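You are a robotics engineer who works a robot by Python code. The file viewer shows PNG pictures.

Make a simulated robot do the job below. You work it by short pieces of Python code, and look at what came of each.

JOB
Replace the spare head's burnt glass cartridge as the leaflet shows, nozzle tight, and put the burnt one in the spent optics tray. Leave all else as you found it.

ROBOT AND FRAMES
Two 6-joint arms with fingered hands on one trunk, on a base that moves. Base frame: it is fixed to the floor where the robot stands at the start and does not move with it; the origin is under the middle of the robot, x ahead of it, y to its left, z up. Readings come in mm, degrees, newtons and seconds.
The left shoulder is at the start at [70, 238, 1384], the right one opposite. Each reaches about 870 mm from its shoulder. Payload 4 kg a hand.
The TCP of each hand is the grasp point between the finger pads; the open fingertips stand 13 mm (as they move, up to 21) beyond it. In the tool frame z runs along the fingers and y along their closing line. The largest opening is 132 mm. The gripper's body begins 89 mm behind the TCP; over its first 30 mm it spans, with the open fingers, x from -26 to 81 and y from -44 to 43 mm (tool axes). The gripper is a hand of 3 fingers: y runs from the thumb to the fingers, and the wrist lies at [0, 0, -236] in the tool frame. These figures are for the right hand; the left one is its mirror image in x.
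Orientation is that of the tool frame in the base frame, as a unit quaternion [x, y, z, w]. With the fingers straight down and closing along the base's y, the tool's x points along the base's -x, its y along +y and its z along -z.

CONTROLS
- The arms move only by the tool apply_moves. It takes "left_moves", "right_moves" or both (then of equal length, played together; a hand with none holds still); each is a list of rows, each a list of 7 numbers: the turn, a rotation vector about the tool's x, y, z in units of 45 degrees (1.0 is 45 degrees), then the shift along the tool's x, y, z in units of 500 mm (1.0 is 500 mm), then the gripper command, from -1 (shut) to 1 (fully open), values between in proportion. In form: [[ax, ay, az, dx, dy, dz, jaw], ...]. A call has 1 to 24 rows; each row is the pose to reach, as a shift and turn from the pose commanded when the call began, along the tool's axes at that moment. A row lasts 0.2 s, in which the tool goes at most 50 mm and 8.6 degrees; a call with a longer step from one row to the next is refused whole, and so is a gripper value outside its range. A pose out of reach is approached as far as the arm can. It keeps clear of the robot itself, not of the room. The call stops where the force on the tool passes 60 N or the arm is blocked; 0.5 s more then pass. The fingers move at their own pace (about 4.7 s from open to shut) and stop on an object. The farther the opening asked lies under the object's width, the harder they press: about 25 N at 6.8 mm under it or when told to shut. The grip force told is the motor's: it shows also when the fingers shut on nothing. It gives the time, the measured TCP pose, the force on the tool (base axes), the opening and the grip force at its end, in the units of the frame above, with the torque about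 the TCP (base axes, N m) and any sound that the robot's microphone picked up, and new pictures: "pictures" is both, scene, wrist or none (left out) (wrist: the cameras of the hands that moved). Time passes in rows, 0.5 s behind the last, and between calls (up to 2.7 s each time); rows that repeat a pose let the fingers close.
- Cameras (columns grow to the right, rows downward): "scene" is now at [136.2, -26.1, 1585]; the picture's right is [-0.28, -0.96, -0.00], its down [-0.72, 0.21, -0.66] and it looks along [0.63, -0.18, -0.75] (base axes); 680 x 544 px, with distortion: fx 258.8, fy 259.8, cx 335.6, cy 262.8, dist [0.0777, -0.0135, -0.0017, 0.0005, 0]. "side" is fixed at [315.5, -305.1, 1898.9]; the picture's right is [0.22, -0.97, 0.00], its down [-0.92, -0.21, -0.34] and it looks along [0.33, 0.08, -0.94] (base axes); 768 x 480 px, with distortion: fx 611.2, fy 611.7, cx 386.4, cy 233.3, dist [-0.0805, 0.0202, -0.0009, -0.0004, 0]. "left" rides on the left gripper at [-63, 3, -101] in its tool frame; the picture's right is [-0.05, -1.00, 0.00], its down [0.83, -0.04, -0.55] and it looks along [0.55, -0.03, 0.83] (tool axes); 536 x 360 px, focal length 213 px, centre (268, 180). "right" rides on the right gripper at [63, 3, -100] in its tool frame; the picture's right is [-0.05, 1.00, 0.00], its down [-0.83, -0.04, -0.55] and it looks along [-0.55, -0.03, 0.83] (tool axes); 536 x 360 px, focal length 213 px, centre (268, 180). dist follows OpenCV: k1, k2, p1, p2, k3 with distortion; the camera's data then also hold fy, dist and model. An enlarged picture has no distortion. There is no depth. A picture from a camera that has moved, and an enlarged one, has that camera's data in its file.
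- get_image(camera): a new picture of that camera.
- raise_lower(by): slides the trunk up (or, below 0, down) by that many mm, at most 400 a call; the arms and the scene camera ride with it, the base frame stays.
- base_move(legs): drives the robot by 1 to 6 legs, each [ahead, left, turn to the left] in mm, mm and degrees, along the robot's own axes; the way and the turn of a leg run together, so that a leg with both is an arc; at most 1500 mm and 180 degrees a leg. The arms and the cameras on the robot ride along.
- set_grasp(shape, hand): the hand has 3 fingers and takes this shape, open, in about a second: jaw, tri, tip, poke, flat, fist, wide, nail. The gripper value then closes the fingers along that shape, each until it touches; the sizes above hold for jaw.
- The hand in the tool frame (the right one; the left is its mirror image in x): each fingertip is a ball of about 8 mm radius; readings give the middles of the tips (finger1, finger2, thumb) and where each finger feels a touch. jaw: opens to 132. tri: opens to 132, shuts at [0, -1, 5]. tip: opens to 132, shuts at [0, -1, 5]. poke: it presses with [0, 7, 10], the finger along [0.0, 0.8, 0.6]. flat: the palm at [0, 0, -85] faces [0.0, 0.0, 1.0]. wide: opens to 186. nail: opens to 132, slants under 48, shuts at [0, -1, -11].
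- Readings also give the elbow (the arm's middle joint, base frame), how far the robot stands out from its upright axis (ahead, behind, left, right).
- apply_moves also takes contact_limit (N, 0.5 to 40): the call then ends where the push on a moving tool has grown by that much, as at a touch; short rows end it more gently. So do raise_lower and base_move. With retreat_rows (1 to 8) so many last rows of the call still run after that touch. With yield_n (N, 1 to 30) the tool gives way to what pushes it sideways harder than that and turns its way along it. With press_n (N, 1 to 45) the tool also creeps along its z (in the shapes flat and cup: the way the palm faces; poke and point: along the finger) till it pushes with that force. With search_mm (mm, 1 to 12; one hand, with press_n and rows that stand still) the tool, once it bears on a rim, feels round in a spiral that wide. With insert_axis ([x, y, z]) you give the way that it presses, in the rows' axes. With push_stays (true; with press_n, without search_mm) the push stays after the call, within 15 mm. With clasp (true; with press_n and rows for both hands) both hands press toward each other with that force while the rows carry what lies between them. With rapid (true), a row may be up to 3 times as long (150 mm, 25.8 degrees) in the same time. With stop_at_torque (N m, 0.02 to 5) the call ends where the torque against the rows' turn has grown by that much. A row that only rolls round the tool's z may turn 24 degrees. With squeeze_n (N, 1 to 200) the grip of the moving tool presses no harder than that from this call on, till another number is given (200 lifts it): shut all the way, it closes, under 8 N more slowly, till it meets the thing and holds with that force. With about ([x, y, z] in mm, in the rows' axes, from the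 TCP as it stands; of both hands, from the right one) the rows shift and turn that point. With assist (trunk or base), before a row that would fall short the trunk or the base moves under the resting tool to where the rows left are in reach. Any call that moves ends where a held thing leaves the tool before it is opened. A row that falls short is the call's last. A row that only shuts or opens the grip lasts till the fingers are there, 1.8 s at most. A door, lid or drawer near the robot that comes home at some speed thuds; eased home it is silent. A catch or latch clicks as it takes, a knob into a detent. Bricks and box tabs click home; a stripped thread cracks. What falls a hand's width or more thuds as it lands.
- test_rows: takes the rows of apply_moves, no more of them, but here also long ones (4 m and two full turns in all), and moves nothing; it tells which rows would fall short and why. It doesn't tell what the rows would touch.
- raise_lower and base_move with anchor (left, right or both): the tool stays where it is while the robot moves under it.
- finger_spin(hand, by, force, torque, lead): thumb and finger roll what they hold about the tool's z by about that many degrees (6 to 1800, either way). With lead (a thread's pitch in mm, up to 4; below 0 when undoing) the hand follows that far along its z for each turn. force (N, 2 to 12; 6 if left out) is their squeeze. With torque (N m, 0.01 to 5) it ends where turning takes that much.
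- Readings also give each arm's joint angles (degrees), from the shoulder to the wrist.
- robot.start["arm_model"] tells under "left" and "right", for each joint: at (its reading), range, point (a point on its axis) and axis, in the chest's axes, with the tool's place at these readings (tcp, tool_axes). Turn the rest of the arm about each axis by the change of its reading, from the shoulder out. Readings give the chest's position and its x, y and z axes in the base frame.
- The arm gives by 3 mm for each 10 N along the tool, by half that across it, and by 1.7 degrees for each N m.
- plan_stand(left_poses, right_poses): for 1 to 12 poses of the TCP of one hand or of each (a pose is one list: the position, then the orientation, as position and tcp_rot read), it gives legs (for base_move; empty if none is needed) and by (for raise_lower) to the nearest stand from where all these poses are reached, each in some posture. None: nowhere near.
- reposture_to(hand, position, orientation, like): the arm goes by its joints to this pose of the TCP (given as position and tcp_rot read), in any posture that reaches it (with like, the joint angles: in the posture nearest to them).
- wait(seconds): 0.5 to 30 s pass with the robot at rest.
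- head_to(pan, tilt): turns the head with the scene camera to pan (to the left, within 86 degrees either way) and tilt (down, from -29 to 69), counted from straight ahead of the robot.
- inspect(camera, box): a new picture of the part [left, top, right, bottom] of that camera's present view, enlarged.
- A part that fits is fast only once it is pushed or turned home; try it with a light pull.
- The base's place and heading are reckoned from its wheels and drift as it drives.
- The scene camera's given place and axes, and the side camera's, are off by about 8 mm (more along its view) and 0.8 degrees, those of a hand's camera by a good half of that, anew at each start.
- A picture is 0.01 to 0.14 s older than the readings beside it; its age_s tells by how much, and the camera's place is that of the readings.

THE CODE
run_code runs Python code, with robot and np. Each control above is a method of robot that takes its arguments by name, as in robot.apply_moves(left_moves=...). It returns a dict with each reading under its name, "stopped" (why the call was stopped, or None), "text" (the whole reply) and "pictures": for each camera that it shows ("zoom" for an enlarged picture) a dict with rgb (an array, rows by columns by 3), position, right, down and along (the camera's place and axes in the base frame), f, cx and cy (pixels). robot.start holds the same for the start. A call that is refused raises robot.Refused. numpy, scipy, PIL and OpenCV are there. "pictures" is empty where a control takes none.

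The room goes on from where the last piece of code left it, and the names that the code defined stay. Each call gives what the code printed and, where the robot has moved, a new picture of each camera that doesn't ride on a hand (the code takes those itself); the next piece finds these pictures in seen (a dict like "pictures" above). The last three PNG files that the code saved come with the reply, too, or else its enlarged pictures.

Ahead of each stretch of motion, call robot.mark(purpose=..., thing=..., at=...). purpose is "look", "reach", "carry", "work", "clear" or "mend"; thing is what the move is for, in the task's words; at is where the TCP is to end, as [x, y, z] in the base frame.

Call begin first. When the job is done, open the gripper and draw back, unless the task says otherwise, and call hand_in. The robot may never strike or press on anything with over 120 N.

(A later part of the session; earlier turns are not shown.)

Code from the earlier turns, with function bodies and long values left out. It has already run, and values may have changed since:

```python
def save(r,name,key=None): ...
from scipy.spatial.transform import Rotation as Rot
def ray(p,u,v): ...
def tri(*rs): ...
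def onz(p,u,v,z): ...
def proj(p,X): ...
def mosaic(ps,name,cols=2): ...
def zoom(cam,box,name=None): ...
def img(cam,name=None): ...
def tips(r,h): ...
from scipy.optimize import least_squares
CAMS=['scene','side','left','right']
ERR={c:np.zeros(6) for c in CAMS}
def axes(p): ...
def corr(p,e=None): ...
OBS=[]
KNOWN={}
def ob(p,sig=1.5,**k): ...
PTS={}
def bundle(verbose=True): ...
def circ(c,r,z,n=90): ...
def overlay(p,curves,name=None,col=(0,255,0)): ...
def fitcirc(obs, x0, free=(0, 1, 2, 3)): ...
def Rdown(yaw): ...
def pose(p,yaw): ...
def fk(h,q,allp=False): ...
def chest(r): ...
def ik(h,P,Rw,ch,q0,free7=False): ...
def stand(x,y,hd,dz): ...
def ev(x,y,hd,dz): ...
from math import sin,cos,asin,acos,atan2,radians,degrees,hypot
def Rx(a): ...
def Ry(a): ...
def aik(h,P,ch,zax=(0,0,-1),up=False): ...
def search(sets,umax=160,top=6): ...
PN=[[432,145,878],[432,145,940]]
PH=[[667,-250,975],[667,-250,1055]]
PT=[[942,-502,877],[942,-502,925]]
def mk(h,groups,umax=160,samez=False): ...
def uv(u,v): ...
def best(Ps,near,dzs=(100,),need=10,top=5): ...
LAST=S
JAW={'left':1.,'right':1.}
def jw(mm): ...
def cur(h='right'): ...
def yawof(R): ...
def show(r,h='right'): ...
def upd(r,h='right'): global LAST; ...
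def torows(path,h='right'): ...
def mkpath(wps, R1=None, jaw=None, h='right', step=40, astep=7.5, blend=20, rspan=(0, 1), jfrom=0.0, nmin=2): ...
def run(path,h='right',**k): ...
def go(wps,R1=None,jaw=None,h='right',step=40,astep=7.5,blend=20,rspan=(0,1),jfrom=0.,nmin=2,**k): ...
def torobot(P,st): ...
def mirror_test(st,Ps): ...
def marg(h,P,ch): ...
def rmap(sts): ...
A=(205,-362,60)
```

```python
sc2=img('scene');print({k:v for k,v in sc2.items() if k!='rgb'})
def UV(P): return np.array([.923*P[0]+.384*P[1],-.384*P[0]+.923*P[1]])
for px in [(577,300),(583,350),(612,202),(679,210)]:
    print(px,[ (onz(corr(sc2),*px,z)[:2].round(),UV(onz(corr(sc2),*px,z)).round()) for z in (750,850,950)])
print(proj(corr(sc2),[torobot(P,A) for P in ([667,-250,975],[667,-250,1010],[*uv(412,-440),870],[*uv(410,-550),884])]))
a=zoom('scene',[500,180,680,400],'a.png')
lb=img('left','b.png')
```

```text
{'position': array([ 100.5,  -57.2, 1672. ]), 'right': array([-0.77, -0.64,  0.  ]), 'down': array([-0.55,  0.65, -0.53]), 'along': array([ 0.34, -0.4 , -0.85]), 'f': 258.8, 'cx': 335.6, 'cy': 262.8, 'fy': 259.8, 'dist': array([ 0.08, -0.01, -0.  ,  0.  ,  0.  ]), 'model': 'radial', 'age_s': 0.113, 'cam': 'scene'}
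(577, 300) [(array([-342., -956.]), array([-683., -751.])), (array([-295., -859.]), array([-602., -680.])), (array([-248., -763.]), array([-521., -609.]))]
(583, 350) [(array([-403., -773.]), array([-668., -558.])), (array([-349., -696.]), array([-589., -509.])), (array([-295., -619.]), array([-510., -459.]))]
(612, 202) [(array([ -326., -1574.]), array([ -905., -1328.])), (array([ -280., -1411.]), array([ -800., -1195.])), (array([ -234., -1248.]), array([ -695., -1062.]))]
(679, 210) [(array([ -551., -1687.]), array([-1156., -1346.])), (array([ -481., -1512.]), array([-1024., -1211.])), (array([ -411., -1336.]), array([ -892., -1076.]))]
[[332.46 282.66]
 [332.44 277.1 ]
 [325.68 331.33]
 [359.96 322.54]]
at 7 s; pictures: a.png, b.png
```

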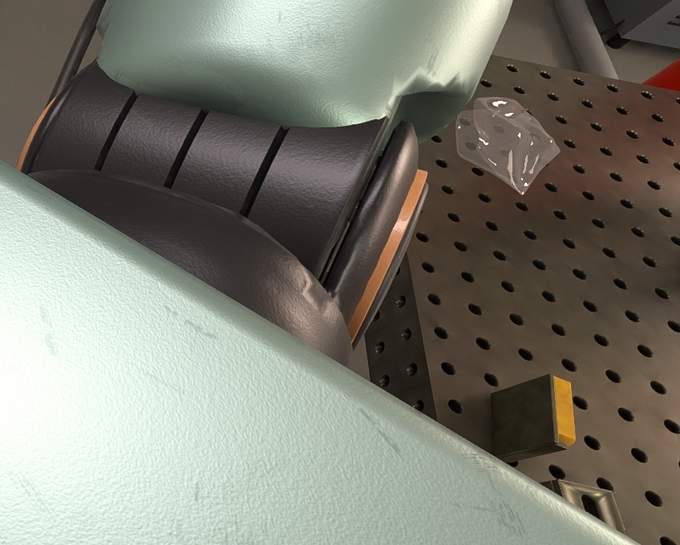

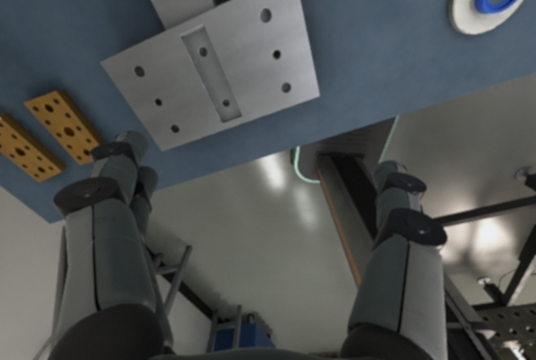

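```python
Ph=torobot([667,-250,1080],A)
robot.mark(purpose='reach',thing='nozzle',at=[667,-250,1080])
upd(robot.reposture_to(hand='right',position=[float(x) for x in Ph],orientation=[float(x) for x in Rdown(205-60).as_quat()],like=[-18,54,0,130,51,-97,160]))
```

```text
t 13.2 stop: None | P [ 329.3 -344.7 1079.4] yaw 144.8 z [-0.18  0.18] F [-0.4, -1.2, -0.2] M [-0.03, -0.02, 0.0] open 132.1 grip 0.0 q [ -15.   48.    0.  129.   48. -102.  154.]
at 13 s; pictures: scene, side
```

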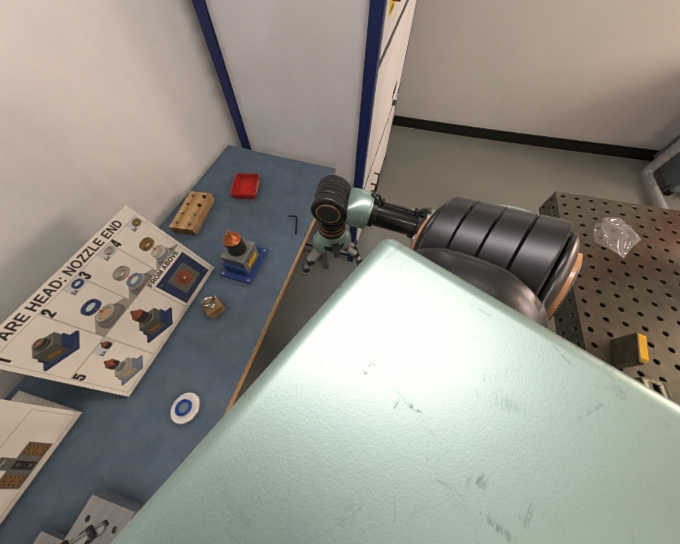

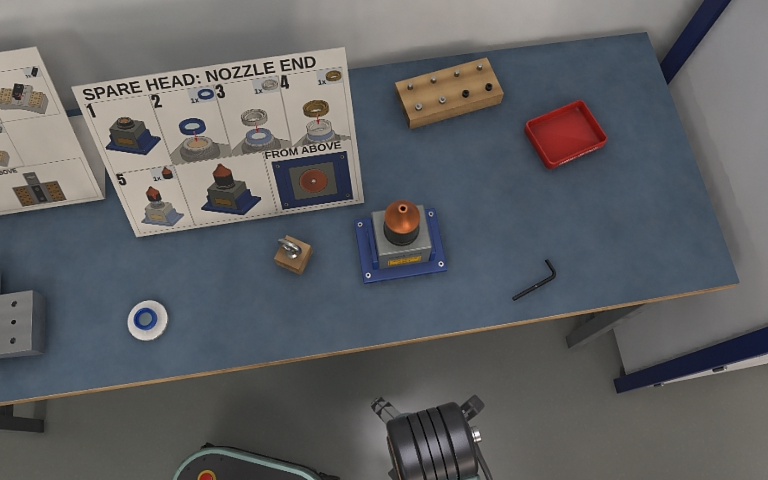

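```python
def leg_to(st):
    x,y,hd=LAST['robot x, y, heading'];th=radians(st[2]-hd)
    D=Rot.from_euler('z',-(radians(hd)+th/2)).apply([st[0]-x,st[1]-y,0])[:2]*(1 if abs(th)<1e-4 else (th/2)/sin(th/2))
    return [float(D[0]),float(D[1]),degrees(th)]
print(leg_to(A))
robot.mark(purpose='reach',thing='nozzle',at=[667,-250,1080])
upd(robot.base_move(legs=[leg_to(A)]));print(LAST['robot x, y, heading'])
h1=img('right','a.png')
```

```text
[-2.37269216452081, -436.6022120238656, 59.99999999999999]
t 16.1 stop: None | P [ 669.4 -256.8 1078.7] yaw -155.4 z [-0.22 -0.05] F [0.8, -0.2, 0.1] M [-0.01, 0.01, 0.0] open 132.1 grip 0.1 q [ -15.   48.    0.  130.   48. -102.  154.]
[203.4, -360.3, 59.8]
at 16 s; pictures: scene, side, a.png
```

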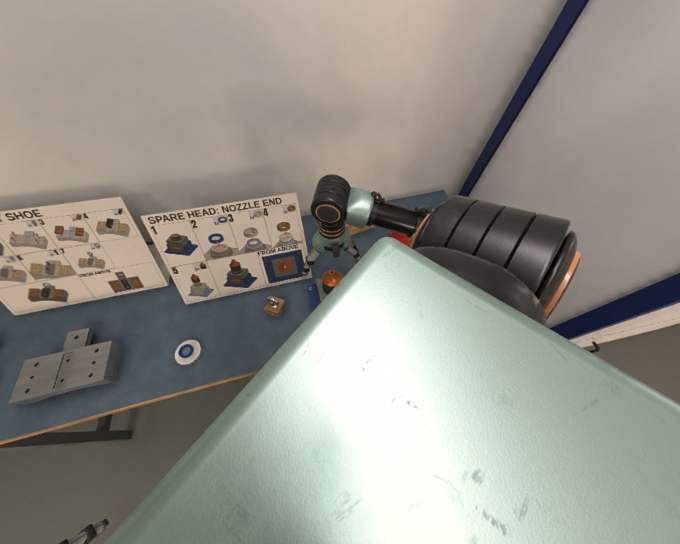

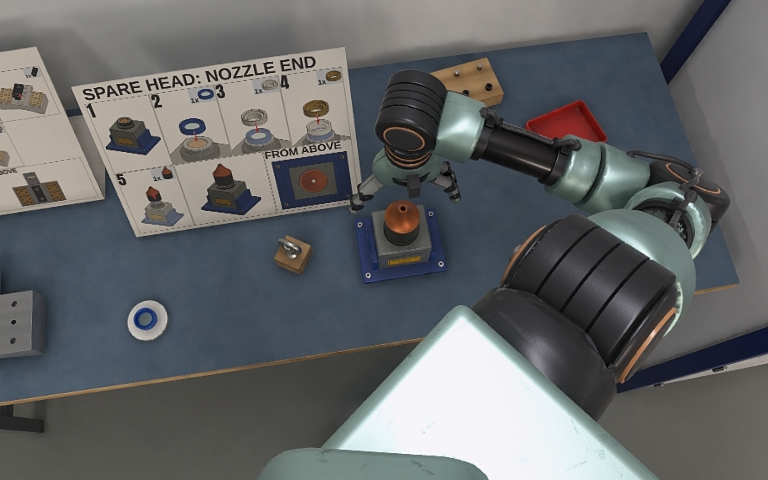

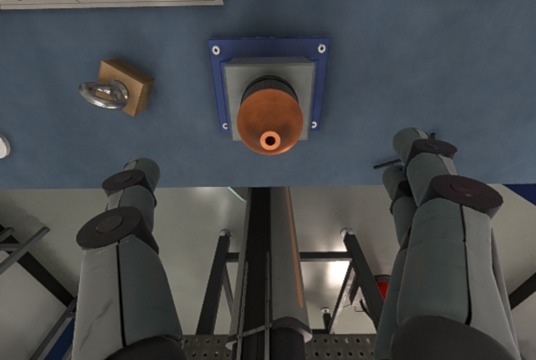

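```python
h2=zoom('right',[170,28,370,162],'a.png')
d5=zoom('side',[340,160,470,241],'b.png')
s5=zoom('scene',[255,240,365,328],'c.png')
print(proj(corr(h2),[PTS[n] for n in ['bl','br','fl','fr','tip']]))
T=tips(LAST,'right');print(T,proj(corr(d5),T),proj(corr(s5),T),proj(corr(s5),[PTS[n] for n in ['bl','tip','e1','e2','e4','lf']]))
```

```text
[[110.48  62.36]
 [393.67  57.36]
 [138.7  263.99]
 [373.58 260.07]
 [244.9  307.13]]
[[ 711.24 -318.7  1074.19]
 [ 689.66 -329.46 1073.78]
 [ 637.9  -188.51 1074.36]] [[680.93 131.  ]
 [706.65 217.39]
 [107.88 283.07]] [[632.22 100.35]
 [651.22 144.59]
 [312.29 201.91]] [[334.05 303.14]
 [464.64 205.07]
 [ 89.79 349.89]
 [171.32 377.41]
 [ 48.01 430.62]
 [ 90.05 254.54]]
at 16 s; pictures: a.png, b.png, c.png
```

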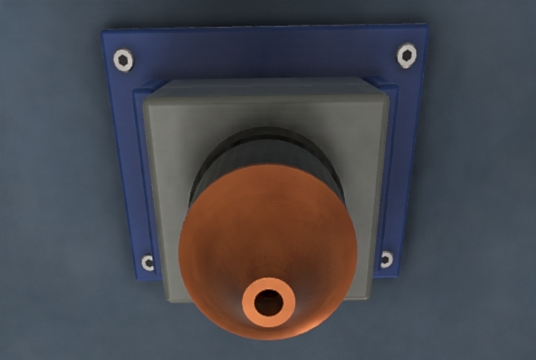

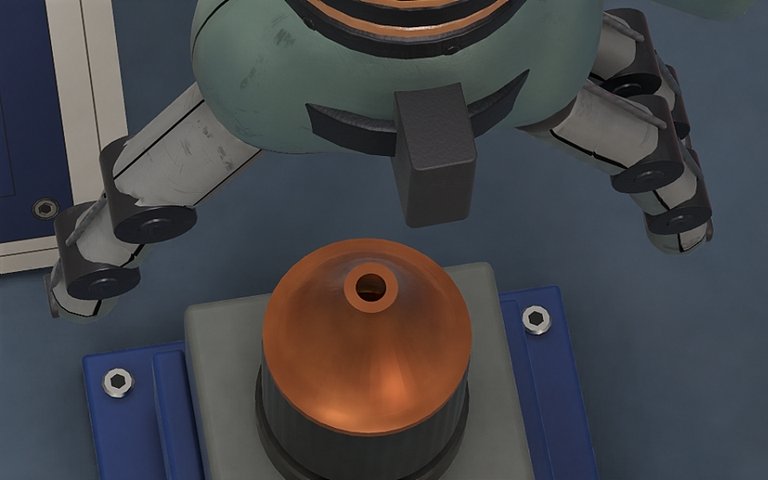

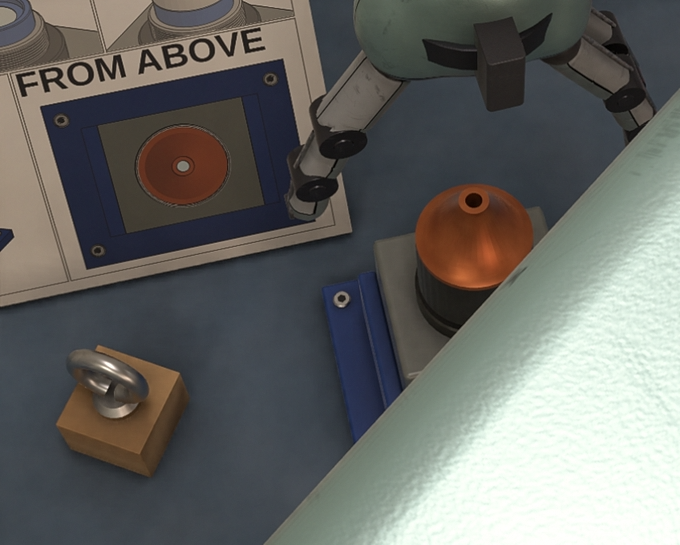

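```python
DR={0:np.zeros(3),1:np.zeros(3)};ST=1;PIV=np.array([667.,-250.,0])
def Rz(a): return np.array([[cos(a),-sin(a),0],[sin(a),cos(a),0],[0,0,1]])
def totrue(P,d): return (np.array(P)-PIV)@Rz(radians(d[2])).T+PIV+[d[0],d[1],0]
def torep(P,st=None):
    d=DR[ST if st is None else st];return (np.array(P)-PIV-[d[0],d[1],0])@Rz(radians(d[2]))+PIV
def corr(p,e=None,d=None):
    e=ERR[p['cam']] if e is None else e
    if '_A' not in p: p['_A']=axes(p)
    A_=p['_A'];q=dict(p)
    pos=np.array(p['position'])+A_@e[:3]
    B=A_@Rot.from_rotvec(np.radians(e[3:])).as_matrix()
    if p['cam']!='side':
        d=DR[p.get('st',0)] if d is None else d
        pos=totrue(pos,d);B=Rz(radians(d[2]))@B
    q['position']=pos;q['right'],q['down'],q['along']=B.T
    return q
_zoom,_img=zoom,img
def zoom(*a): p=_zoom(*a);p['st']=ST;p['tool']=cur();return p
def img(*a): p=_img(*a);p['st']=ST;p['tool']=cur();return p
for p in (h1,h2,s5): p['st']=1
def bundle(verbose=('tip',)):
    names=sorted({o[1] for o in OBS});sts=sorted(k for k in DR if k)
    x0=[ERR[c] for c in CAMS]+[DR[k] for k in sts];o0=24+3*len(sts)
    for n in names:
        if n in PTS: x0.append(PTS[n])
        elif n in KNOWN: x0.append(KNOWN[n][0])
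        else: x0.append(tri(*[ray(corr(o[0]),*o[2]) for o in OBS if o[1]==n])[0])
    x0=np.concatenate(x0)
    sg={'scene':[5,5,8,.5,.5,.5],'side':[5,5,8,.5,.5,.5],'left':[2.7,2.7,4,.28,.28,.28],'right':[2.7,2.7,4,.28,.28,.28]}
    def f(x):
        E={c:x[6*i:6*i+6] for i,c in enumerate(CAMS)};P={n:x[o0+3*i:o0+3+3*i] for i,n in enumerate(names)}
        D={0:np.zeros(3),**{k:x[24+3*i:27+3*i] for i,k in enumerate(sts)}}
        r=[];cache={}
        for p,n,uv_,s in OBS:
            if id(p) not in cache: cache[id(p)]=corr(p,E[p['cam']],D[p.get('st',0)])
            r.append((proj(cache[id(p)],P[n])[0]-uv_)/s)
        for c in CAMS: r.append(E[c]/np.array(sg[c]))
        for k in sts: r.append(D[k]/[20,20,2])
        for n,K_ in KNOWN.items():
            if n in P: r.append((P[n]-totrue(K_[0],D[K_[2] if len(K_)>2 else 0]))/K_[1])
        zs=np.array([P[n][2] for n in ('bl','br','fl','fr')]);r.append((zs-zs.mean())/.1)
        r.append((P['tip'][:2]-np.mean([P[n][:2] for n in ('bl','br','fl','fr')],0))/.2)
        return np.concatenate(r)
    s=least_squares(f,x0,loss='soft_l1',f_scale=2)
    C=np.linalg.inv(s.jac.T@s.jac);sd=np.sqrt(np.diag(C))
    for i,c in enumerate(CAMS):
        ERR[c]=s.x[6*i:6*i+6];print(c,ERR[c],sd[6*i:6*i+6])
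    for i,k in enumerate(sts): DR[k]=s.x[24+3*i:27+3*i];print('drift',k,DR[k],sd[24+3*i:27+3*i])
    for i,n in enumerate(names):
        PTS[n]=s.x[o0+3*i:o0+3+3*i]
        if n in verbose: print(n,PTS[n],sd[o0+3*i:o0+3+3*i],'rep',torep(PTS[n]))
    r=s.fun[:2*len(OBS)].reshape(-1,2)
    print('rms',np.sqrt((r**2).mean()),[(OBS[i][0]['cam'],OBS[i][1],r[i]) for i in range(len(OBS)) if np.abs(r[i]).max()>2])
ob(h2,1,bl=(123,60),br=(407,55.5),fl=(149.5,263),fr=(384.5,260),tip=(268.7,302.5))
ob(s5,1.5,bl=(341.5,298.5),tip=(473.5,200),e1=(98,346),e2=(180,373),e4=(56,426),lf=(97.5,250.5))
ob(d5,1,bl=(118,382.5),br=(536.5,319),tip=(371,287.5))
KNOWN['a_t']=(T[2],1.,1);KNOWN['a_f2']=(T[1],1.,1)
ob(d5,7,a_t=(87,288),a_f2=(679,222));ob(s5,4,a_t=(307,202))
bundle(('tip','bl','new'))
```

```text
scene [ 9.01 -4.31  0.07 -0.15  0.88  0.64] [2.29 1.88 2.48 0.14 0.16 0.15]
side [-2.78  0.06  0.03 -0.01  0.21 -0.25] [1.73 1.99 3.13 0.11 0.1  0.15]
left [ 1.02 -0.01 -2.2  -0.18  0.05  0.01] [1.5  1.74 1.37 0.23 0.19 0.22]
right [-1.62 -0.48  1.85  0.05  0.04 -0.08] [0.86 1.1  1.39 0.1  0.12 0.15]
drift 1 [-3.86  3.9  -0.05] [1.   0.69 0.18]
bl [ 685.86 -172.35  871.49] [1.02 0.7  2.01] rep [ 689.66 -176.23  871.49]
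new [432.18 144.23 878.67] [1.21 1.67 2.38] rep [435.72 140.14 878.67]
tip [ 666.3  -250.56 1037.31] [0.9  0.58 1.59] rep [ 670.17 -254.45 1037.31]
rms 0.26634597324433673 []
at 16 s; pictures: none, as the robot has not moved
```

```python
HX=torep(PTS['tip'])[:2]
pth=mkpath([[*HX,1040],[*HX,987]],Rdown(183),jaw=jw(70),step=16,astep=5,rspan=(.3,1))
t=robot.test_rows(right_moves=torows(pth));print(len(pth),t['text'])
if 'fall short' not in t['text']:
    robot.mark(purpose='reach',thing='nozzle',at=[*HX,987])
    run(pth)
    h3=img('right','a.png');d=zoom('side',[340,160,470,260],'b.png')
    print(LAST['right_fingertips'])
```

```text
8 every row is in reach
right fingertips at the last pose, as now bent (base frame): [[685.0, -325.0, 983.0], [661.0, -326.0, 983.0], [665.0, -177.0, 984.0]]
t 18.3 stop: None | P [ 669.  -252.3  986.9] yaw -177.3 z [-0.11 -0.  ] F [-0.1, 0.0, -1.2] M [0.01, 0.01, -0.01] open 70.1 grip 0.0 q [-17.  32.   0. 118.  30. -96. 161.]
    {"right joints allow a turn about the tool's z of": [10.0, -330.0]}
[[12.4, 42.5, 4.4], [-12.9, 42.5, 4.9], [0.0, -44.3, 5.4]]
at 18 s; pictures: scene, side, a.png, b.png
```

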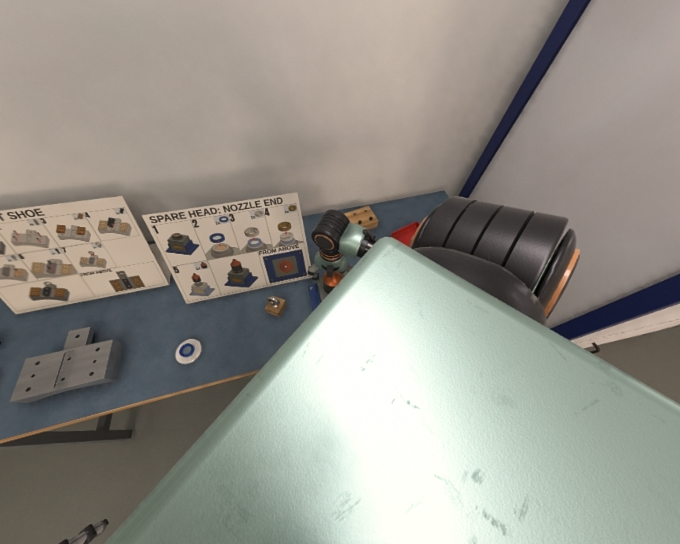

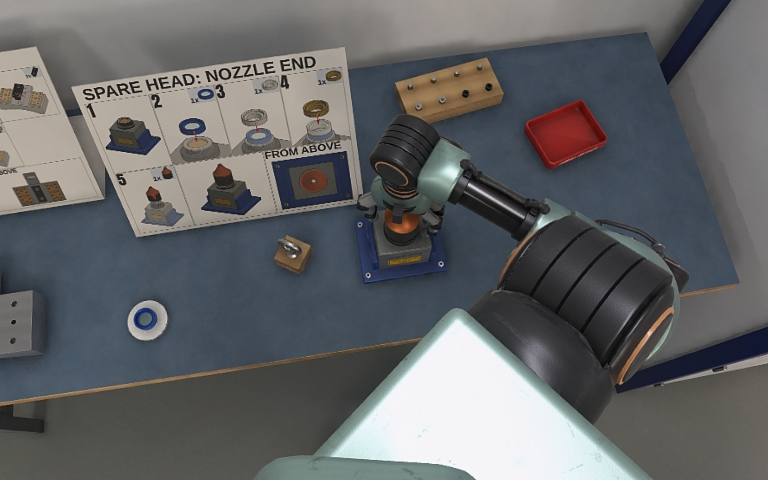

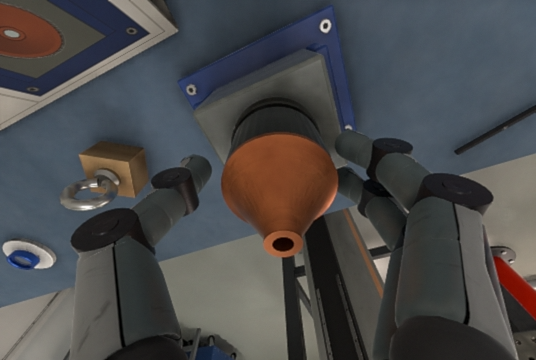

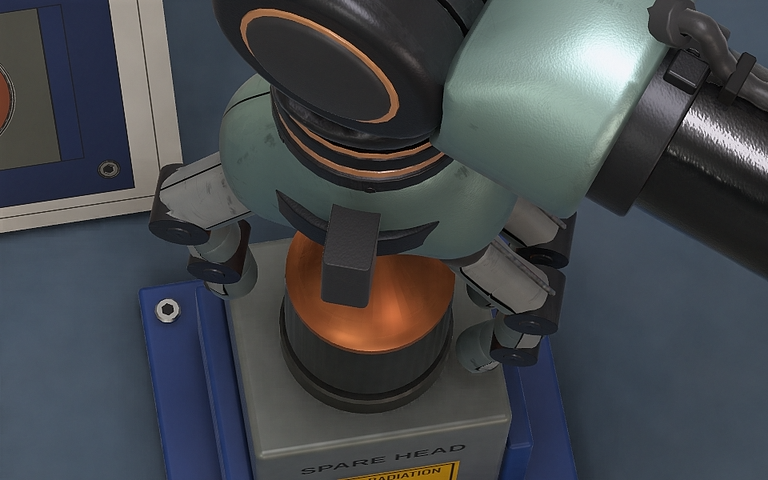

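```python
r=robot.get_image(camera='right');print(r.keys());print(r['text'][:600])
h4=zoom('right',[0,0,380,275],'a.png')
print(h2['position'],h2['tool'] if 'tool' in h2 else '', h4['position'],cur()[0]+cur()[1].apply([63,3,-100]))
print(proj(corr(h4),[PTS[n] for n in ['bl','br','tip','new','e1','e2','lf']]))
h5=zoom('right',[245,215,325,269],'b.png');print(proj(corr(h5),PTS['tip']))
```

```text
dict_keys(['stopped', 'text', 'taken', 'pictures'])
taken
[ 728.1 -231.6 1180. ]  [ 731.  -251.5 1089.2] [ 732.27 -252.27 1086.77]
[[249.5  117.86]
 [425.09  33.39]
 [368.11 319.48]
 [ 27.89 343.54]
 [103.04 202.26]
 [167.24 212.34]
 [ 42.15 117.83]]
[[242.86 193.86]]
at 18 s; pictures: a.png, b.png
```

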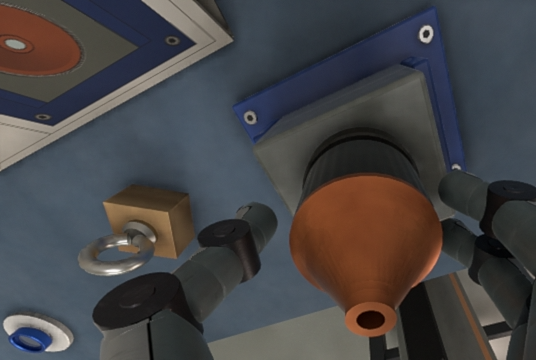

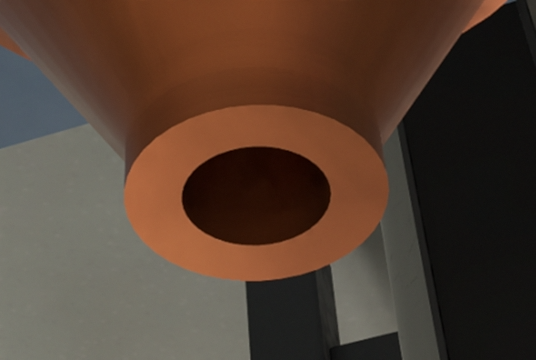

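```python
ob(h4,1,bl=(250.5,118),br=(426,33.5),new=(28.5,343),e1=(103.5,202),e2=(168,212.5),lf=(43,117.5))
ob(h5,3,tip=(256.5,196))
bundle(('tip','bl','new'))
```

```text
scene [ 9.35 -3.96  0.11 -0.15  0.85  0.52] [2.24 1.84 2.25 0.14 0.15 0.13]
side [-2.58 -0.03  0.79 -0.02  0.19 -0.35] [1.71 1.93 2.8  0.11 0.1  0.14]
left [ 0.83  0.04 -1.51 -0.15  0.13  0.05] [1.39 1.62 1.28 0.22 0.18 0.18]
right [-2.41  0.01  2.2   0.07  0.17 -0.14] [0.67 1.   1.3  0.08 0.1  0.14]
drift 1 [-3.44  4.1  -0.05] [0.89 0.63 0.14]
bl [ 685.62 -172.21  871.57] [0.89 0.65 1.82] rep [ 688.99 -176.29  871.57]
new [431.67 144.09 877.62] [1.14 1.42 1.9 ] rep [434.73 139.77 877.62]
tip [ 666.19 -250.36 1037.43] [0.8  0.56 1.5 ] rep [ 669.63 -254.46 1037.43]
rms 0.29673022479661304 []
at 18 s; pictures: none, as the robot has not moved
```

```python
HX=torep(PTS['tip'])[:2]
robot.mark(purpose='reach',thing='nozzle',at=[*HX,987])
R=Rdown(182.7)
run([([*HX,987],R,jw(43))]*5)
print(LAST['text'])
```

```text
t 19.8 stop: None | P [ 669.5 -255.2  987.1] yaw -177.0 z [-0.11 -0.35] F [0.5, -0.3, 1.0] M [-0.04, 0.01, 0.05] open 47.9 grip 19.6 q [-17.  32.   0. 117.  31. -96. 161.]
    {'left_mean force': [0.05, -0.13, 0.18], 'right_mean force': [-0.34, -0.22, 0.22], 'right_touch': [[9.0, 27.1, 5.1], [-9.4, 26.9, 4.3], [0.3, -25.7, 3.7]], "right joints allow a turn about the tool's z of": [10.0, -330.0]}
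time_s: 19.8
left_position: [54.5, 93.7, 1039.3]
left_tcp_rot: [-0.497, 0.868, 0.001, -0.001]
left_contact_force: [-0.8, 0.5, 0.6]
left_mean force: [0.05, -0.13, 0.18]
left_moment: [0.0, -0.03, -0.01]
left_opening: 131.9
left_finger_force: 0.0
left_shape: jaw
left_fingertips: [[-11.7, 73.8, 4.9], [12.2, 74.0, 5.6], [0.5, -75.1, 4.8]]
left_joint angles: [-21.1, 49.5, 0.0, 125.5, 45.2, -93.5, 116.3]
left_elbow: [-197.0, -99.1, 1281.6]
right_position: [669.5, -255.2, 987.1]
right_tcp_rot: [1.0, 0.026, -0.001, 0.003]
right_contact_force: [0.5, -0.3, 1.0]
right_mean force: [-0.34, -0.22, 0.22]
right_moment: [-0.04, 0.01, 0.05]
right_opening: 47.9
right_finger_force: 19.6
right_shape: jaw
right_fingertips: [[12.1, 32.2, 5.0], [-11.7, 31.8, 5.3], [0.0, -32.0, 3.2]]
right_touch: [[9.0, 27.1, 5.1], [-9.4, 26.9, 4.3], [0.3, -25.7, 3.7]]
right_joint angles: [-17.3, 32.1, 0.0, 117.4, 30.6, -96.4, 160.9]
right_elbow: [566.8, -554.5, 1215.3]
right joints allow a turn about the tool's z of: [10.0, -330.0]
trunk travel left (down, up): [-930.0, 10.0]
robot x, y, heading: [203.4, -360.3, 59.8]
stands out: [404.0, 264.0, 561.0, 480.0]
chest position: [205.8, -360.6, 1483.0]
chest axes: [[0.5061, 0.8625, -0.001], [-0.8625, 0.5061, -0.0001], [0.0004, 0.001, 1.0]]
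head pan, tilt: [-49.9, 58.0]
at 20 s; pictures: scene, side
```

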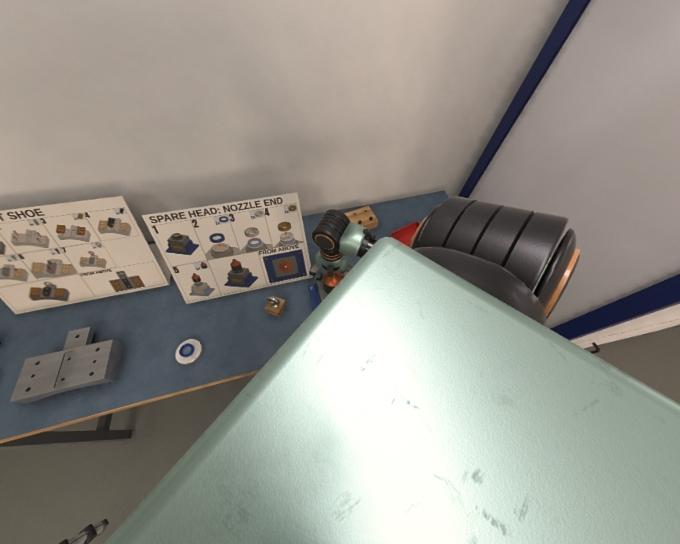

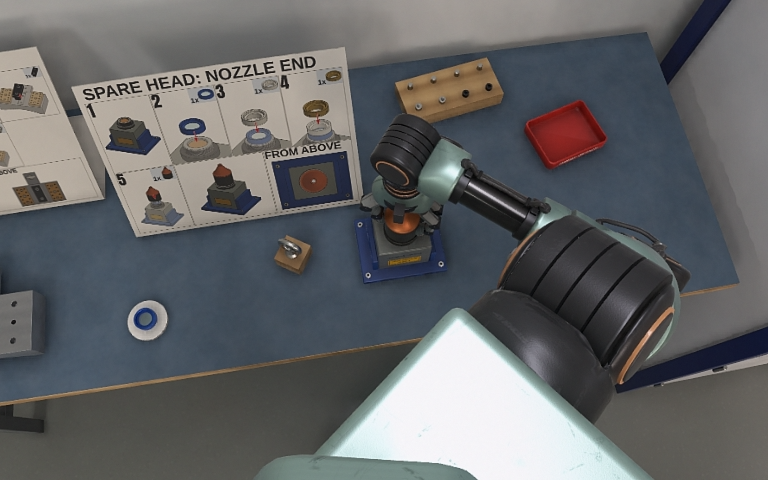

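```python
g0=zoom('right',[215,85,345,172],'a.png')
def roll(angs,pitch,jaw,z0=0.,dxy=(0,0),**k):
    # angs: degrees anticlockwise seen from above (undoing)
    R0=cur()[1];rows=[]
    for i,a in enumerate(angs):
        f=min(1,(i+1)/3);sh=R0.inv().apply([dxy[0]*f,dxy[1]*f,0])
        rows.append([0,0,-a/45,sh[0]/500,sh[1]/500,-(a/360*pitch+z0*f)/500,jaw])
    r=robot.apply_moves(right_moves=[[float(x) for x in w] for w in rows],**k);JAW['right']=jaw;return upd(r)
robot.mark(purpose='work',thing='nozzle',at=[*HX,987])
roll([0.5,1.5,3,4.5,6,8,10,13,17,22,28,35,42],3,jw(39),stop_at_torque=0.5)
g1=zoom('right',[215,85,345,172],'b.png')
```

```text
t 23.6 stop: None | P [ 669.2 -255.5  987.6] yaw -135.1 z [ 0.09 -0.21] F [-1.8, 0.2, 0.3] M [-0.06, -0.06, -0.04] open 47.2 grip 24.8 q [-18.  32.   0. 118.  31. -96. 119.]
    {'right_touch': [[9.4, 27.1, 4.2], [-9.0, 25.8, 4.3], [-0.5, -27.3, 4.3]], "right joints allow a turn about the tool's z of": [50.0, -290.0]}
at 24 s; pictures: scene, side, a.png, b.png
```

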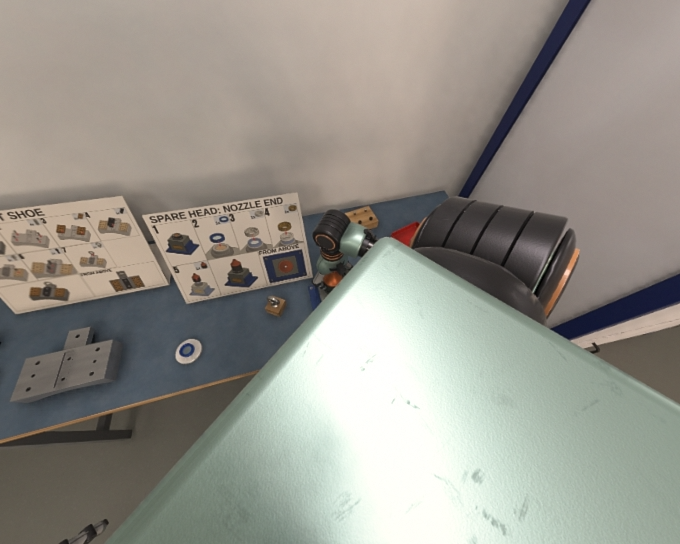

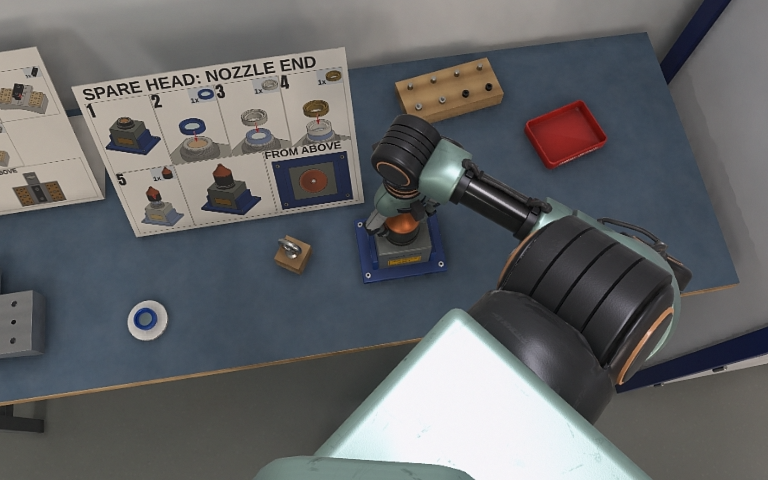

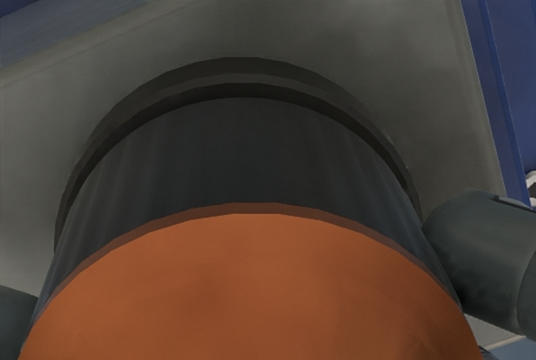

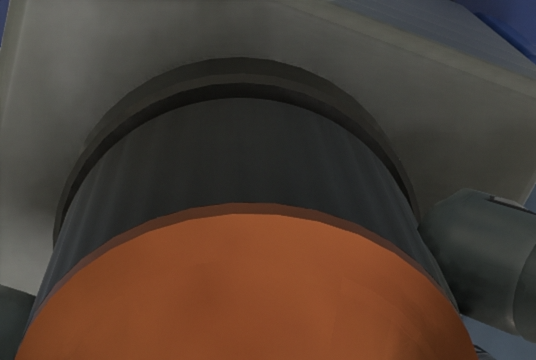

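```python
CAL=[img('right'),zoom('right',[245,215,325,269])]
def ramp(total,mx=22):
    n=int(np.ceil(abs(total)/mx))+2
    v=np.minimum(np.minimum(np.arange(1,n+1),np.arange(n,0,-1))/3,1);return list(np.cumsum(v)/v.sum()*total)
roll(ramp(278),3,jw(39),stop_at_torque=0.5)
CAL+=[img('right','a.png'),zoom('right',[245,215,325,269])]
g2=zoom('right',[215,85,345,172],'b.png');d=zoom('side',[360,195,450,251],'c.png')
```

```text
t 26.9 stop: None | P [ 669.9 -255.5  989. ] yaw 142.9 z [-0.   -0.36] F [0.6, -1.8, -0.3] M [0.0, 0.04, -0.05] open 47.1 grip 24.5 q [ -17.   32.    0.  118.   31.  -96. -159.]
    {'right_touch': [[9.5, 27.7, 5.4], [-8.8, 25.3, 5.3], [0.5, -27.2, 4.7]], "right joints allow a turn about the tool's z of": [330.0, -10.0]}
at 27 s; pictures: scene, side, a.png, b.png, c.png
```

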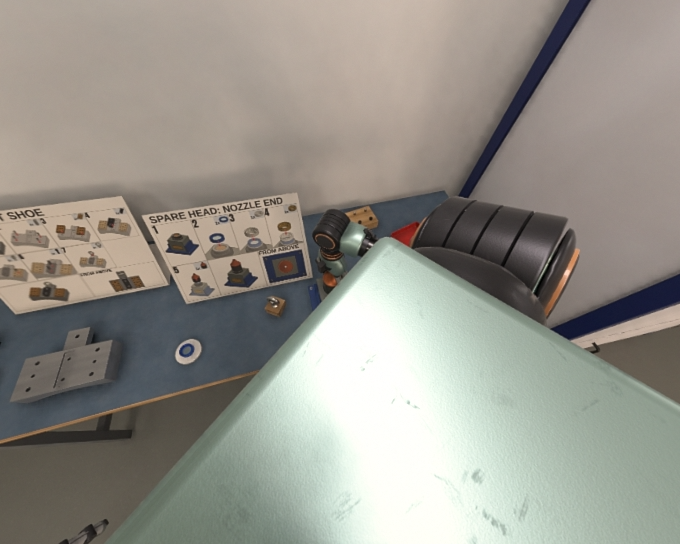

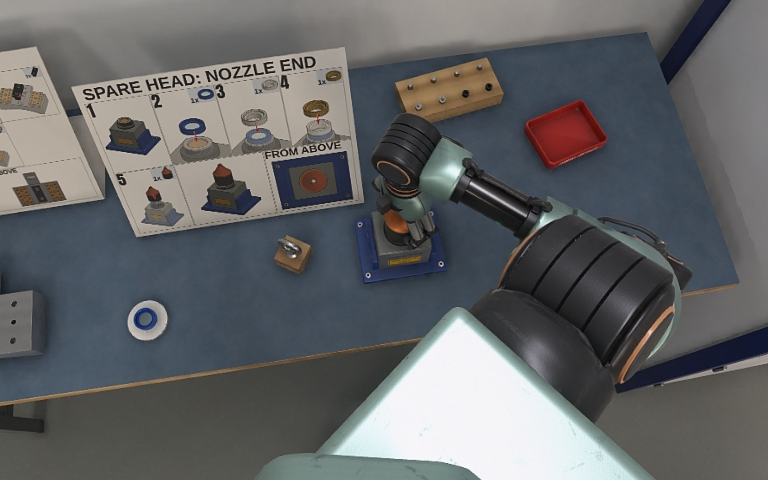

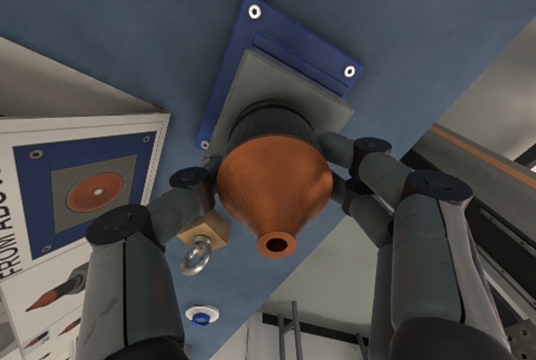

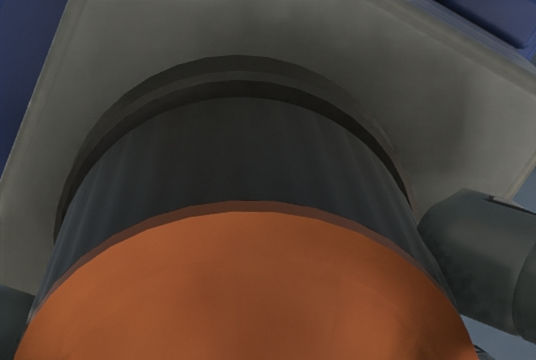

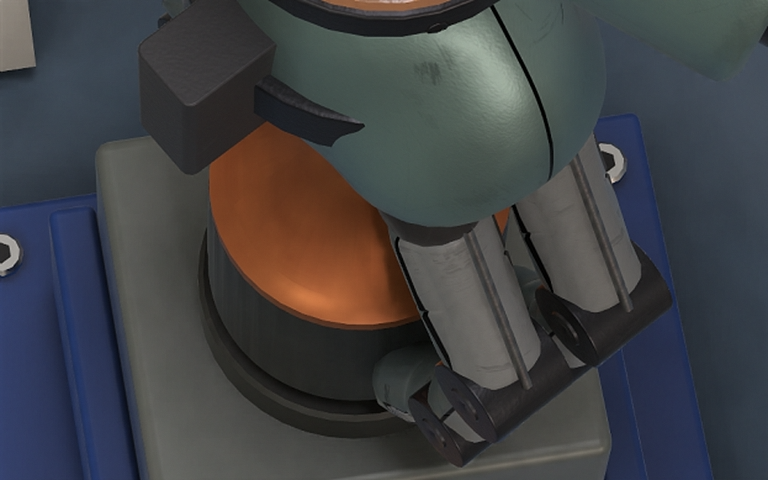

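```python
def rewind(total,jaw_close,opening=63,dz=0.,dxy=(0,0)):
    R0=cur()[1];angs=ramp(total,23);sh=R0.inv().apply([dxy[0],dxy[1],dz])/500
    rows=[[0,0,0,0,0,0,jw(opening)]]+[[0,0,-a/45,*(sh*a/total),jw(opening)] for a in angs]
    rows.append(rows[-1][:6]+[jaw_close])
    r=robot.apply_moves(right_moves=[[float(x) for x in w] for w in rows]);JAW['right']=jaw_close;return upd(r)
robot.mark(purpose='work',thing='nozzle',at=[*HX,991])
rewind(-320,jw(42),dz=-1)
CAL+=[img('right'),zoom('right',[245,215,325,269])]
roll(ramp(320),4,jw(42),stop_at_torque=0.5)
CAL+=[img('right'),zoom('right',[245,215,325,269])]
g3=zoom('right',[215,85,345,172],'b.png');d=zoom('side',[360,195,450,251],'c.png')
mosaic(CAL[1::2],'a.png')
```

```text
t 32.8 stop: None | P [ 670.1 -254.2  989.6] yaw -177.0 z [ 0.36 -0.45] F [0.7, 0.5, -0.5] M [-0.05, 0.04, 0.01] open 47.7 grip 22.2 q [-17.  32.   0. 118.  30. -97. 161.]
    {'right_touch': [[8.7, 26.4, 5.0], [-11.2, 27.8, 5.1], [-1.4, -26.4, 3.7]], "right joints allow a turn about the tool's z of": [10.0, -330.0]}
t 36.6 stop: None | P [ 670.  -254.8  992.9] yaw 142.9 z [0. 0.] F [0.1, 0.2, -2.3] M [-0.04, 0.03, -0.06] open 47.5 grip 19.3 q [ -18.   33.    0.  118.   32.  -96. -158.]
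    {'right_touch': [[8.5, 26.5, 5.5], [-11.0, 26.3, 4.6], [-1.0, -26.1, 4.0]], "right joints allow a turn about the tool's z of": [330.0, -10.0]}
at 37 s; pictures: scene, side, b.png, c.png, a.png
```

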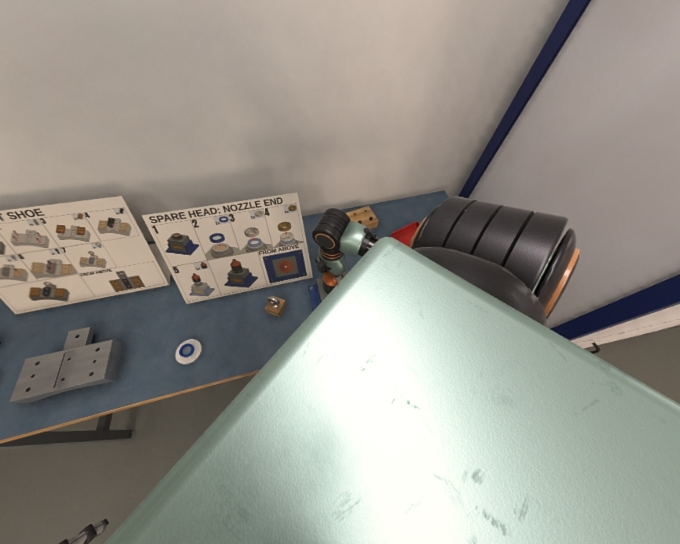

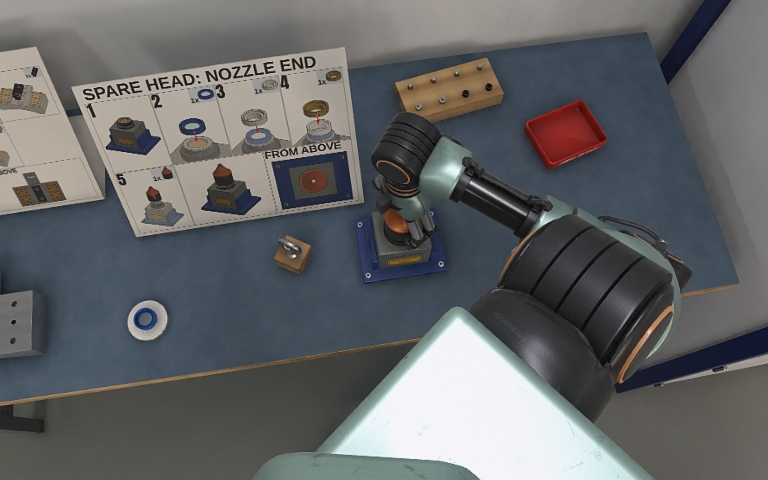

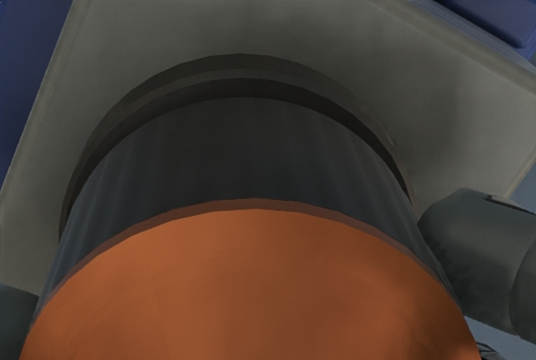

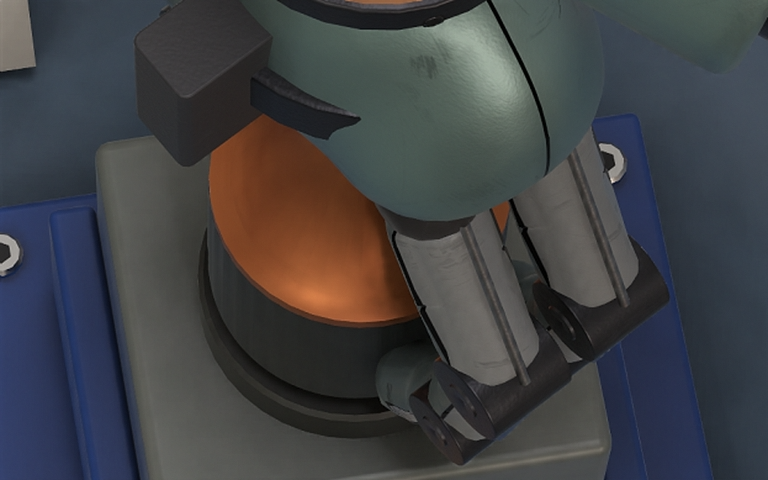

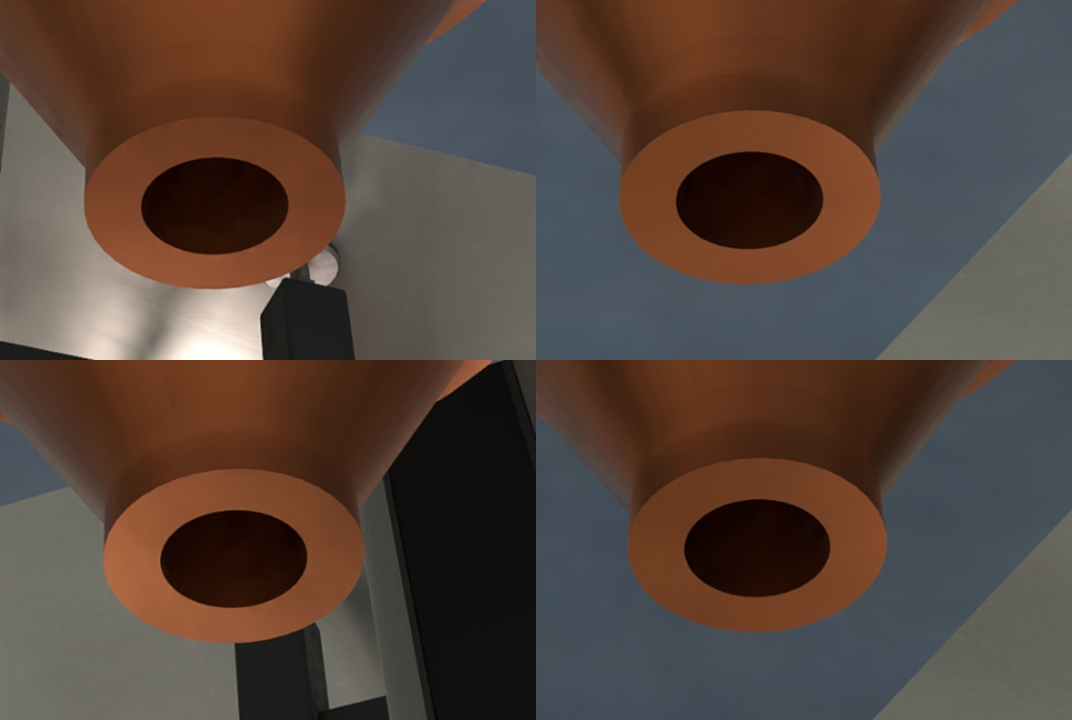

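```python
def lin(ds,jaw=None,**k):
    # ds: list of shifts in base axes, from the commanded pose
    R0=cur()[1];j=JAW['right'] if jaw is None else jaw
    rows=[[0.,0.,0.,*[float(x) for x in R0.inv().apply(d)/500],j] for d in ds]
    r=robot.apply_moves(right_moves=rows,**k);JAW['right']=j;return upd(r)
lin([[0,0,z] for z in (.8,1.6,2.4,3)],contact_limit=5)
d=zoom('side',[360,195,450,251],'c.png')
```

```text
t 37.9 stop: stopped in row 4 (right hand): the force on the tool changed by as much as was asked; the commanded pose now lies on the row's line, as far along as the tool got | P [ 670.  -254.7  992.8] yaw 142.8 z [-0.11  0.04] F [0.9, -0.2, 0.0] M [-0.04, 0.05, 0.0] open 46.8 grip 18.9 q [ -18.   33.    0.  118.   32.  -96. -158.]
    {'right_touch': [[8.8, 25.2, 5.1], [-10.9, 26.6, 4.8], [-1.1, -26.2, 4.9]], "right joints allow a turn about the tool's z of": [330.0, -10.0], 'stopped in row 4 (right hand)': "the force on the tool changed by as much as was asked; the commanded pose now lies on the row's line, as far along as the tool got"}
at 38 s; pictures: scene, side, c.png
```

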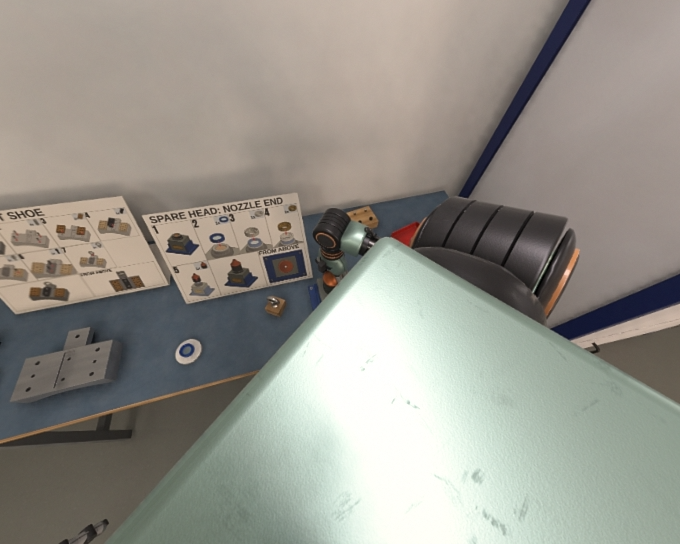

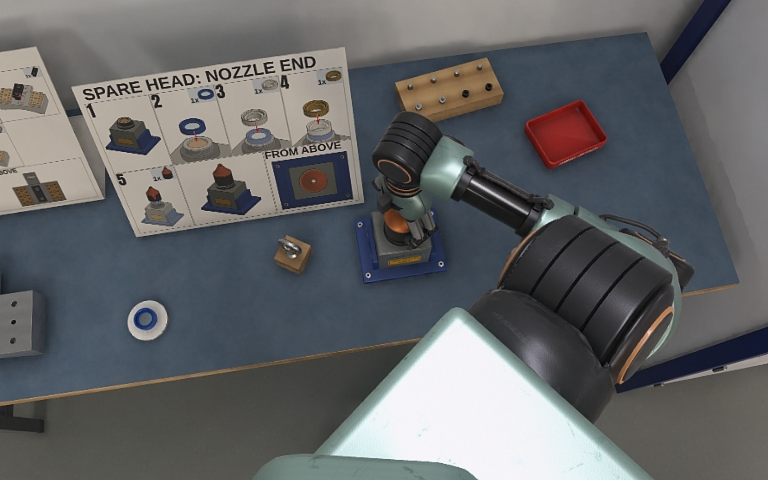

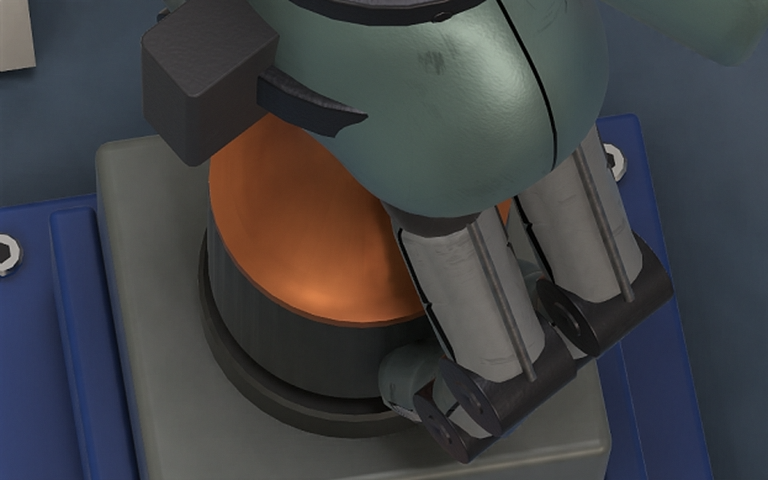

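```python
robot.mark(purpose='work',thing='nozzle',at=[*HX,995])
rewind(-320,jw(42),dz=-2)
roll(ramp(320),5.5,jw(42),stop_at_torque=0.5)
d=zoom('side',[360,195,450,251],'c.png');g=zoom('right',[245,215,325,269],'b.png')
```

```text
t 43.8 stop: None | P [ 669.4 -254.7  990. ] yaw -177.0 z [ 0.12 -0.11] F [-0.5, 0.4, -0.8] M [-0.06, -0.03, -0.02] open 47.8 grip 23.5 q [-17.  32.   0. 118.  31. -96. 161.]
    {'right_touch': [[9.6, 27.1, 5.0], [-9.7, 27.9, 5.3], [-0.5, -26.7, 4.8]], "right joints allow a turn about the tool's z of": [10.0, -330.0]}
t 47.6 stop: None | P [ 671.  -253.   991.9] yaw 142.8 z [-0.07 -0.22] F [-0.9, -2.2, -6.2] M [-0.03, 0.02, 0.0] open 47.0 grip 19.4 q [ -18.   33.    0.  118.   31.  -97. -158.]
    {'right_touch': [[10.2, 26.5, 5.1], [-9.4, 25.6, 4.7], [0.9, -27.5, 4.0]], "right joints allow a turn about the tool's z of": [330.0, -10.0]}
at 48 s; pictures: scene, side, c.png, b.png
```

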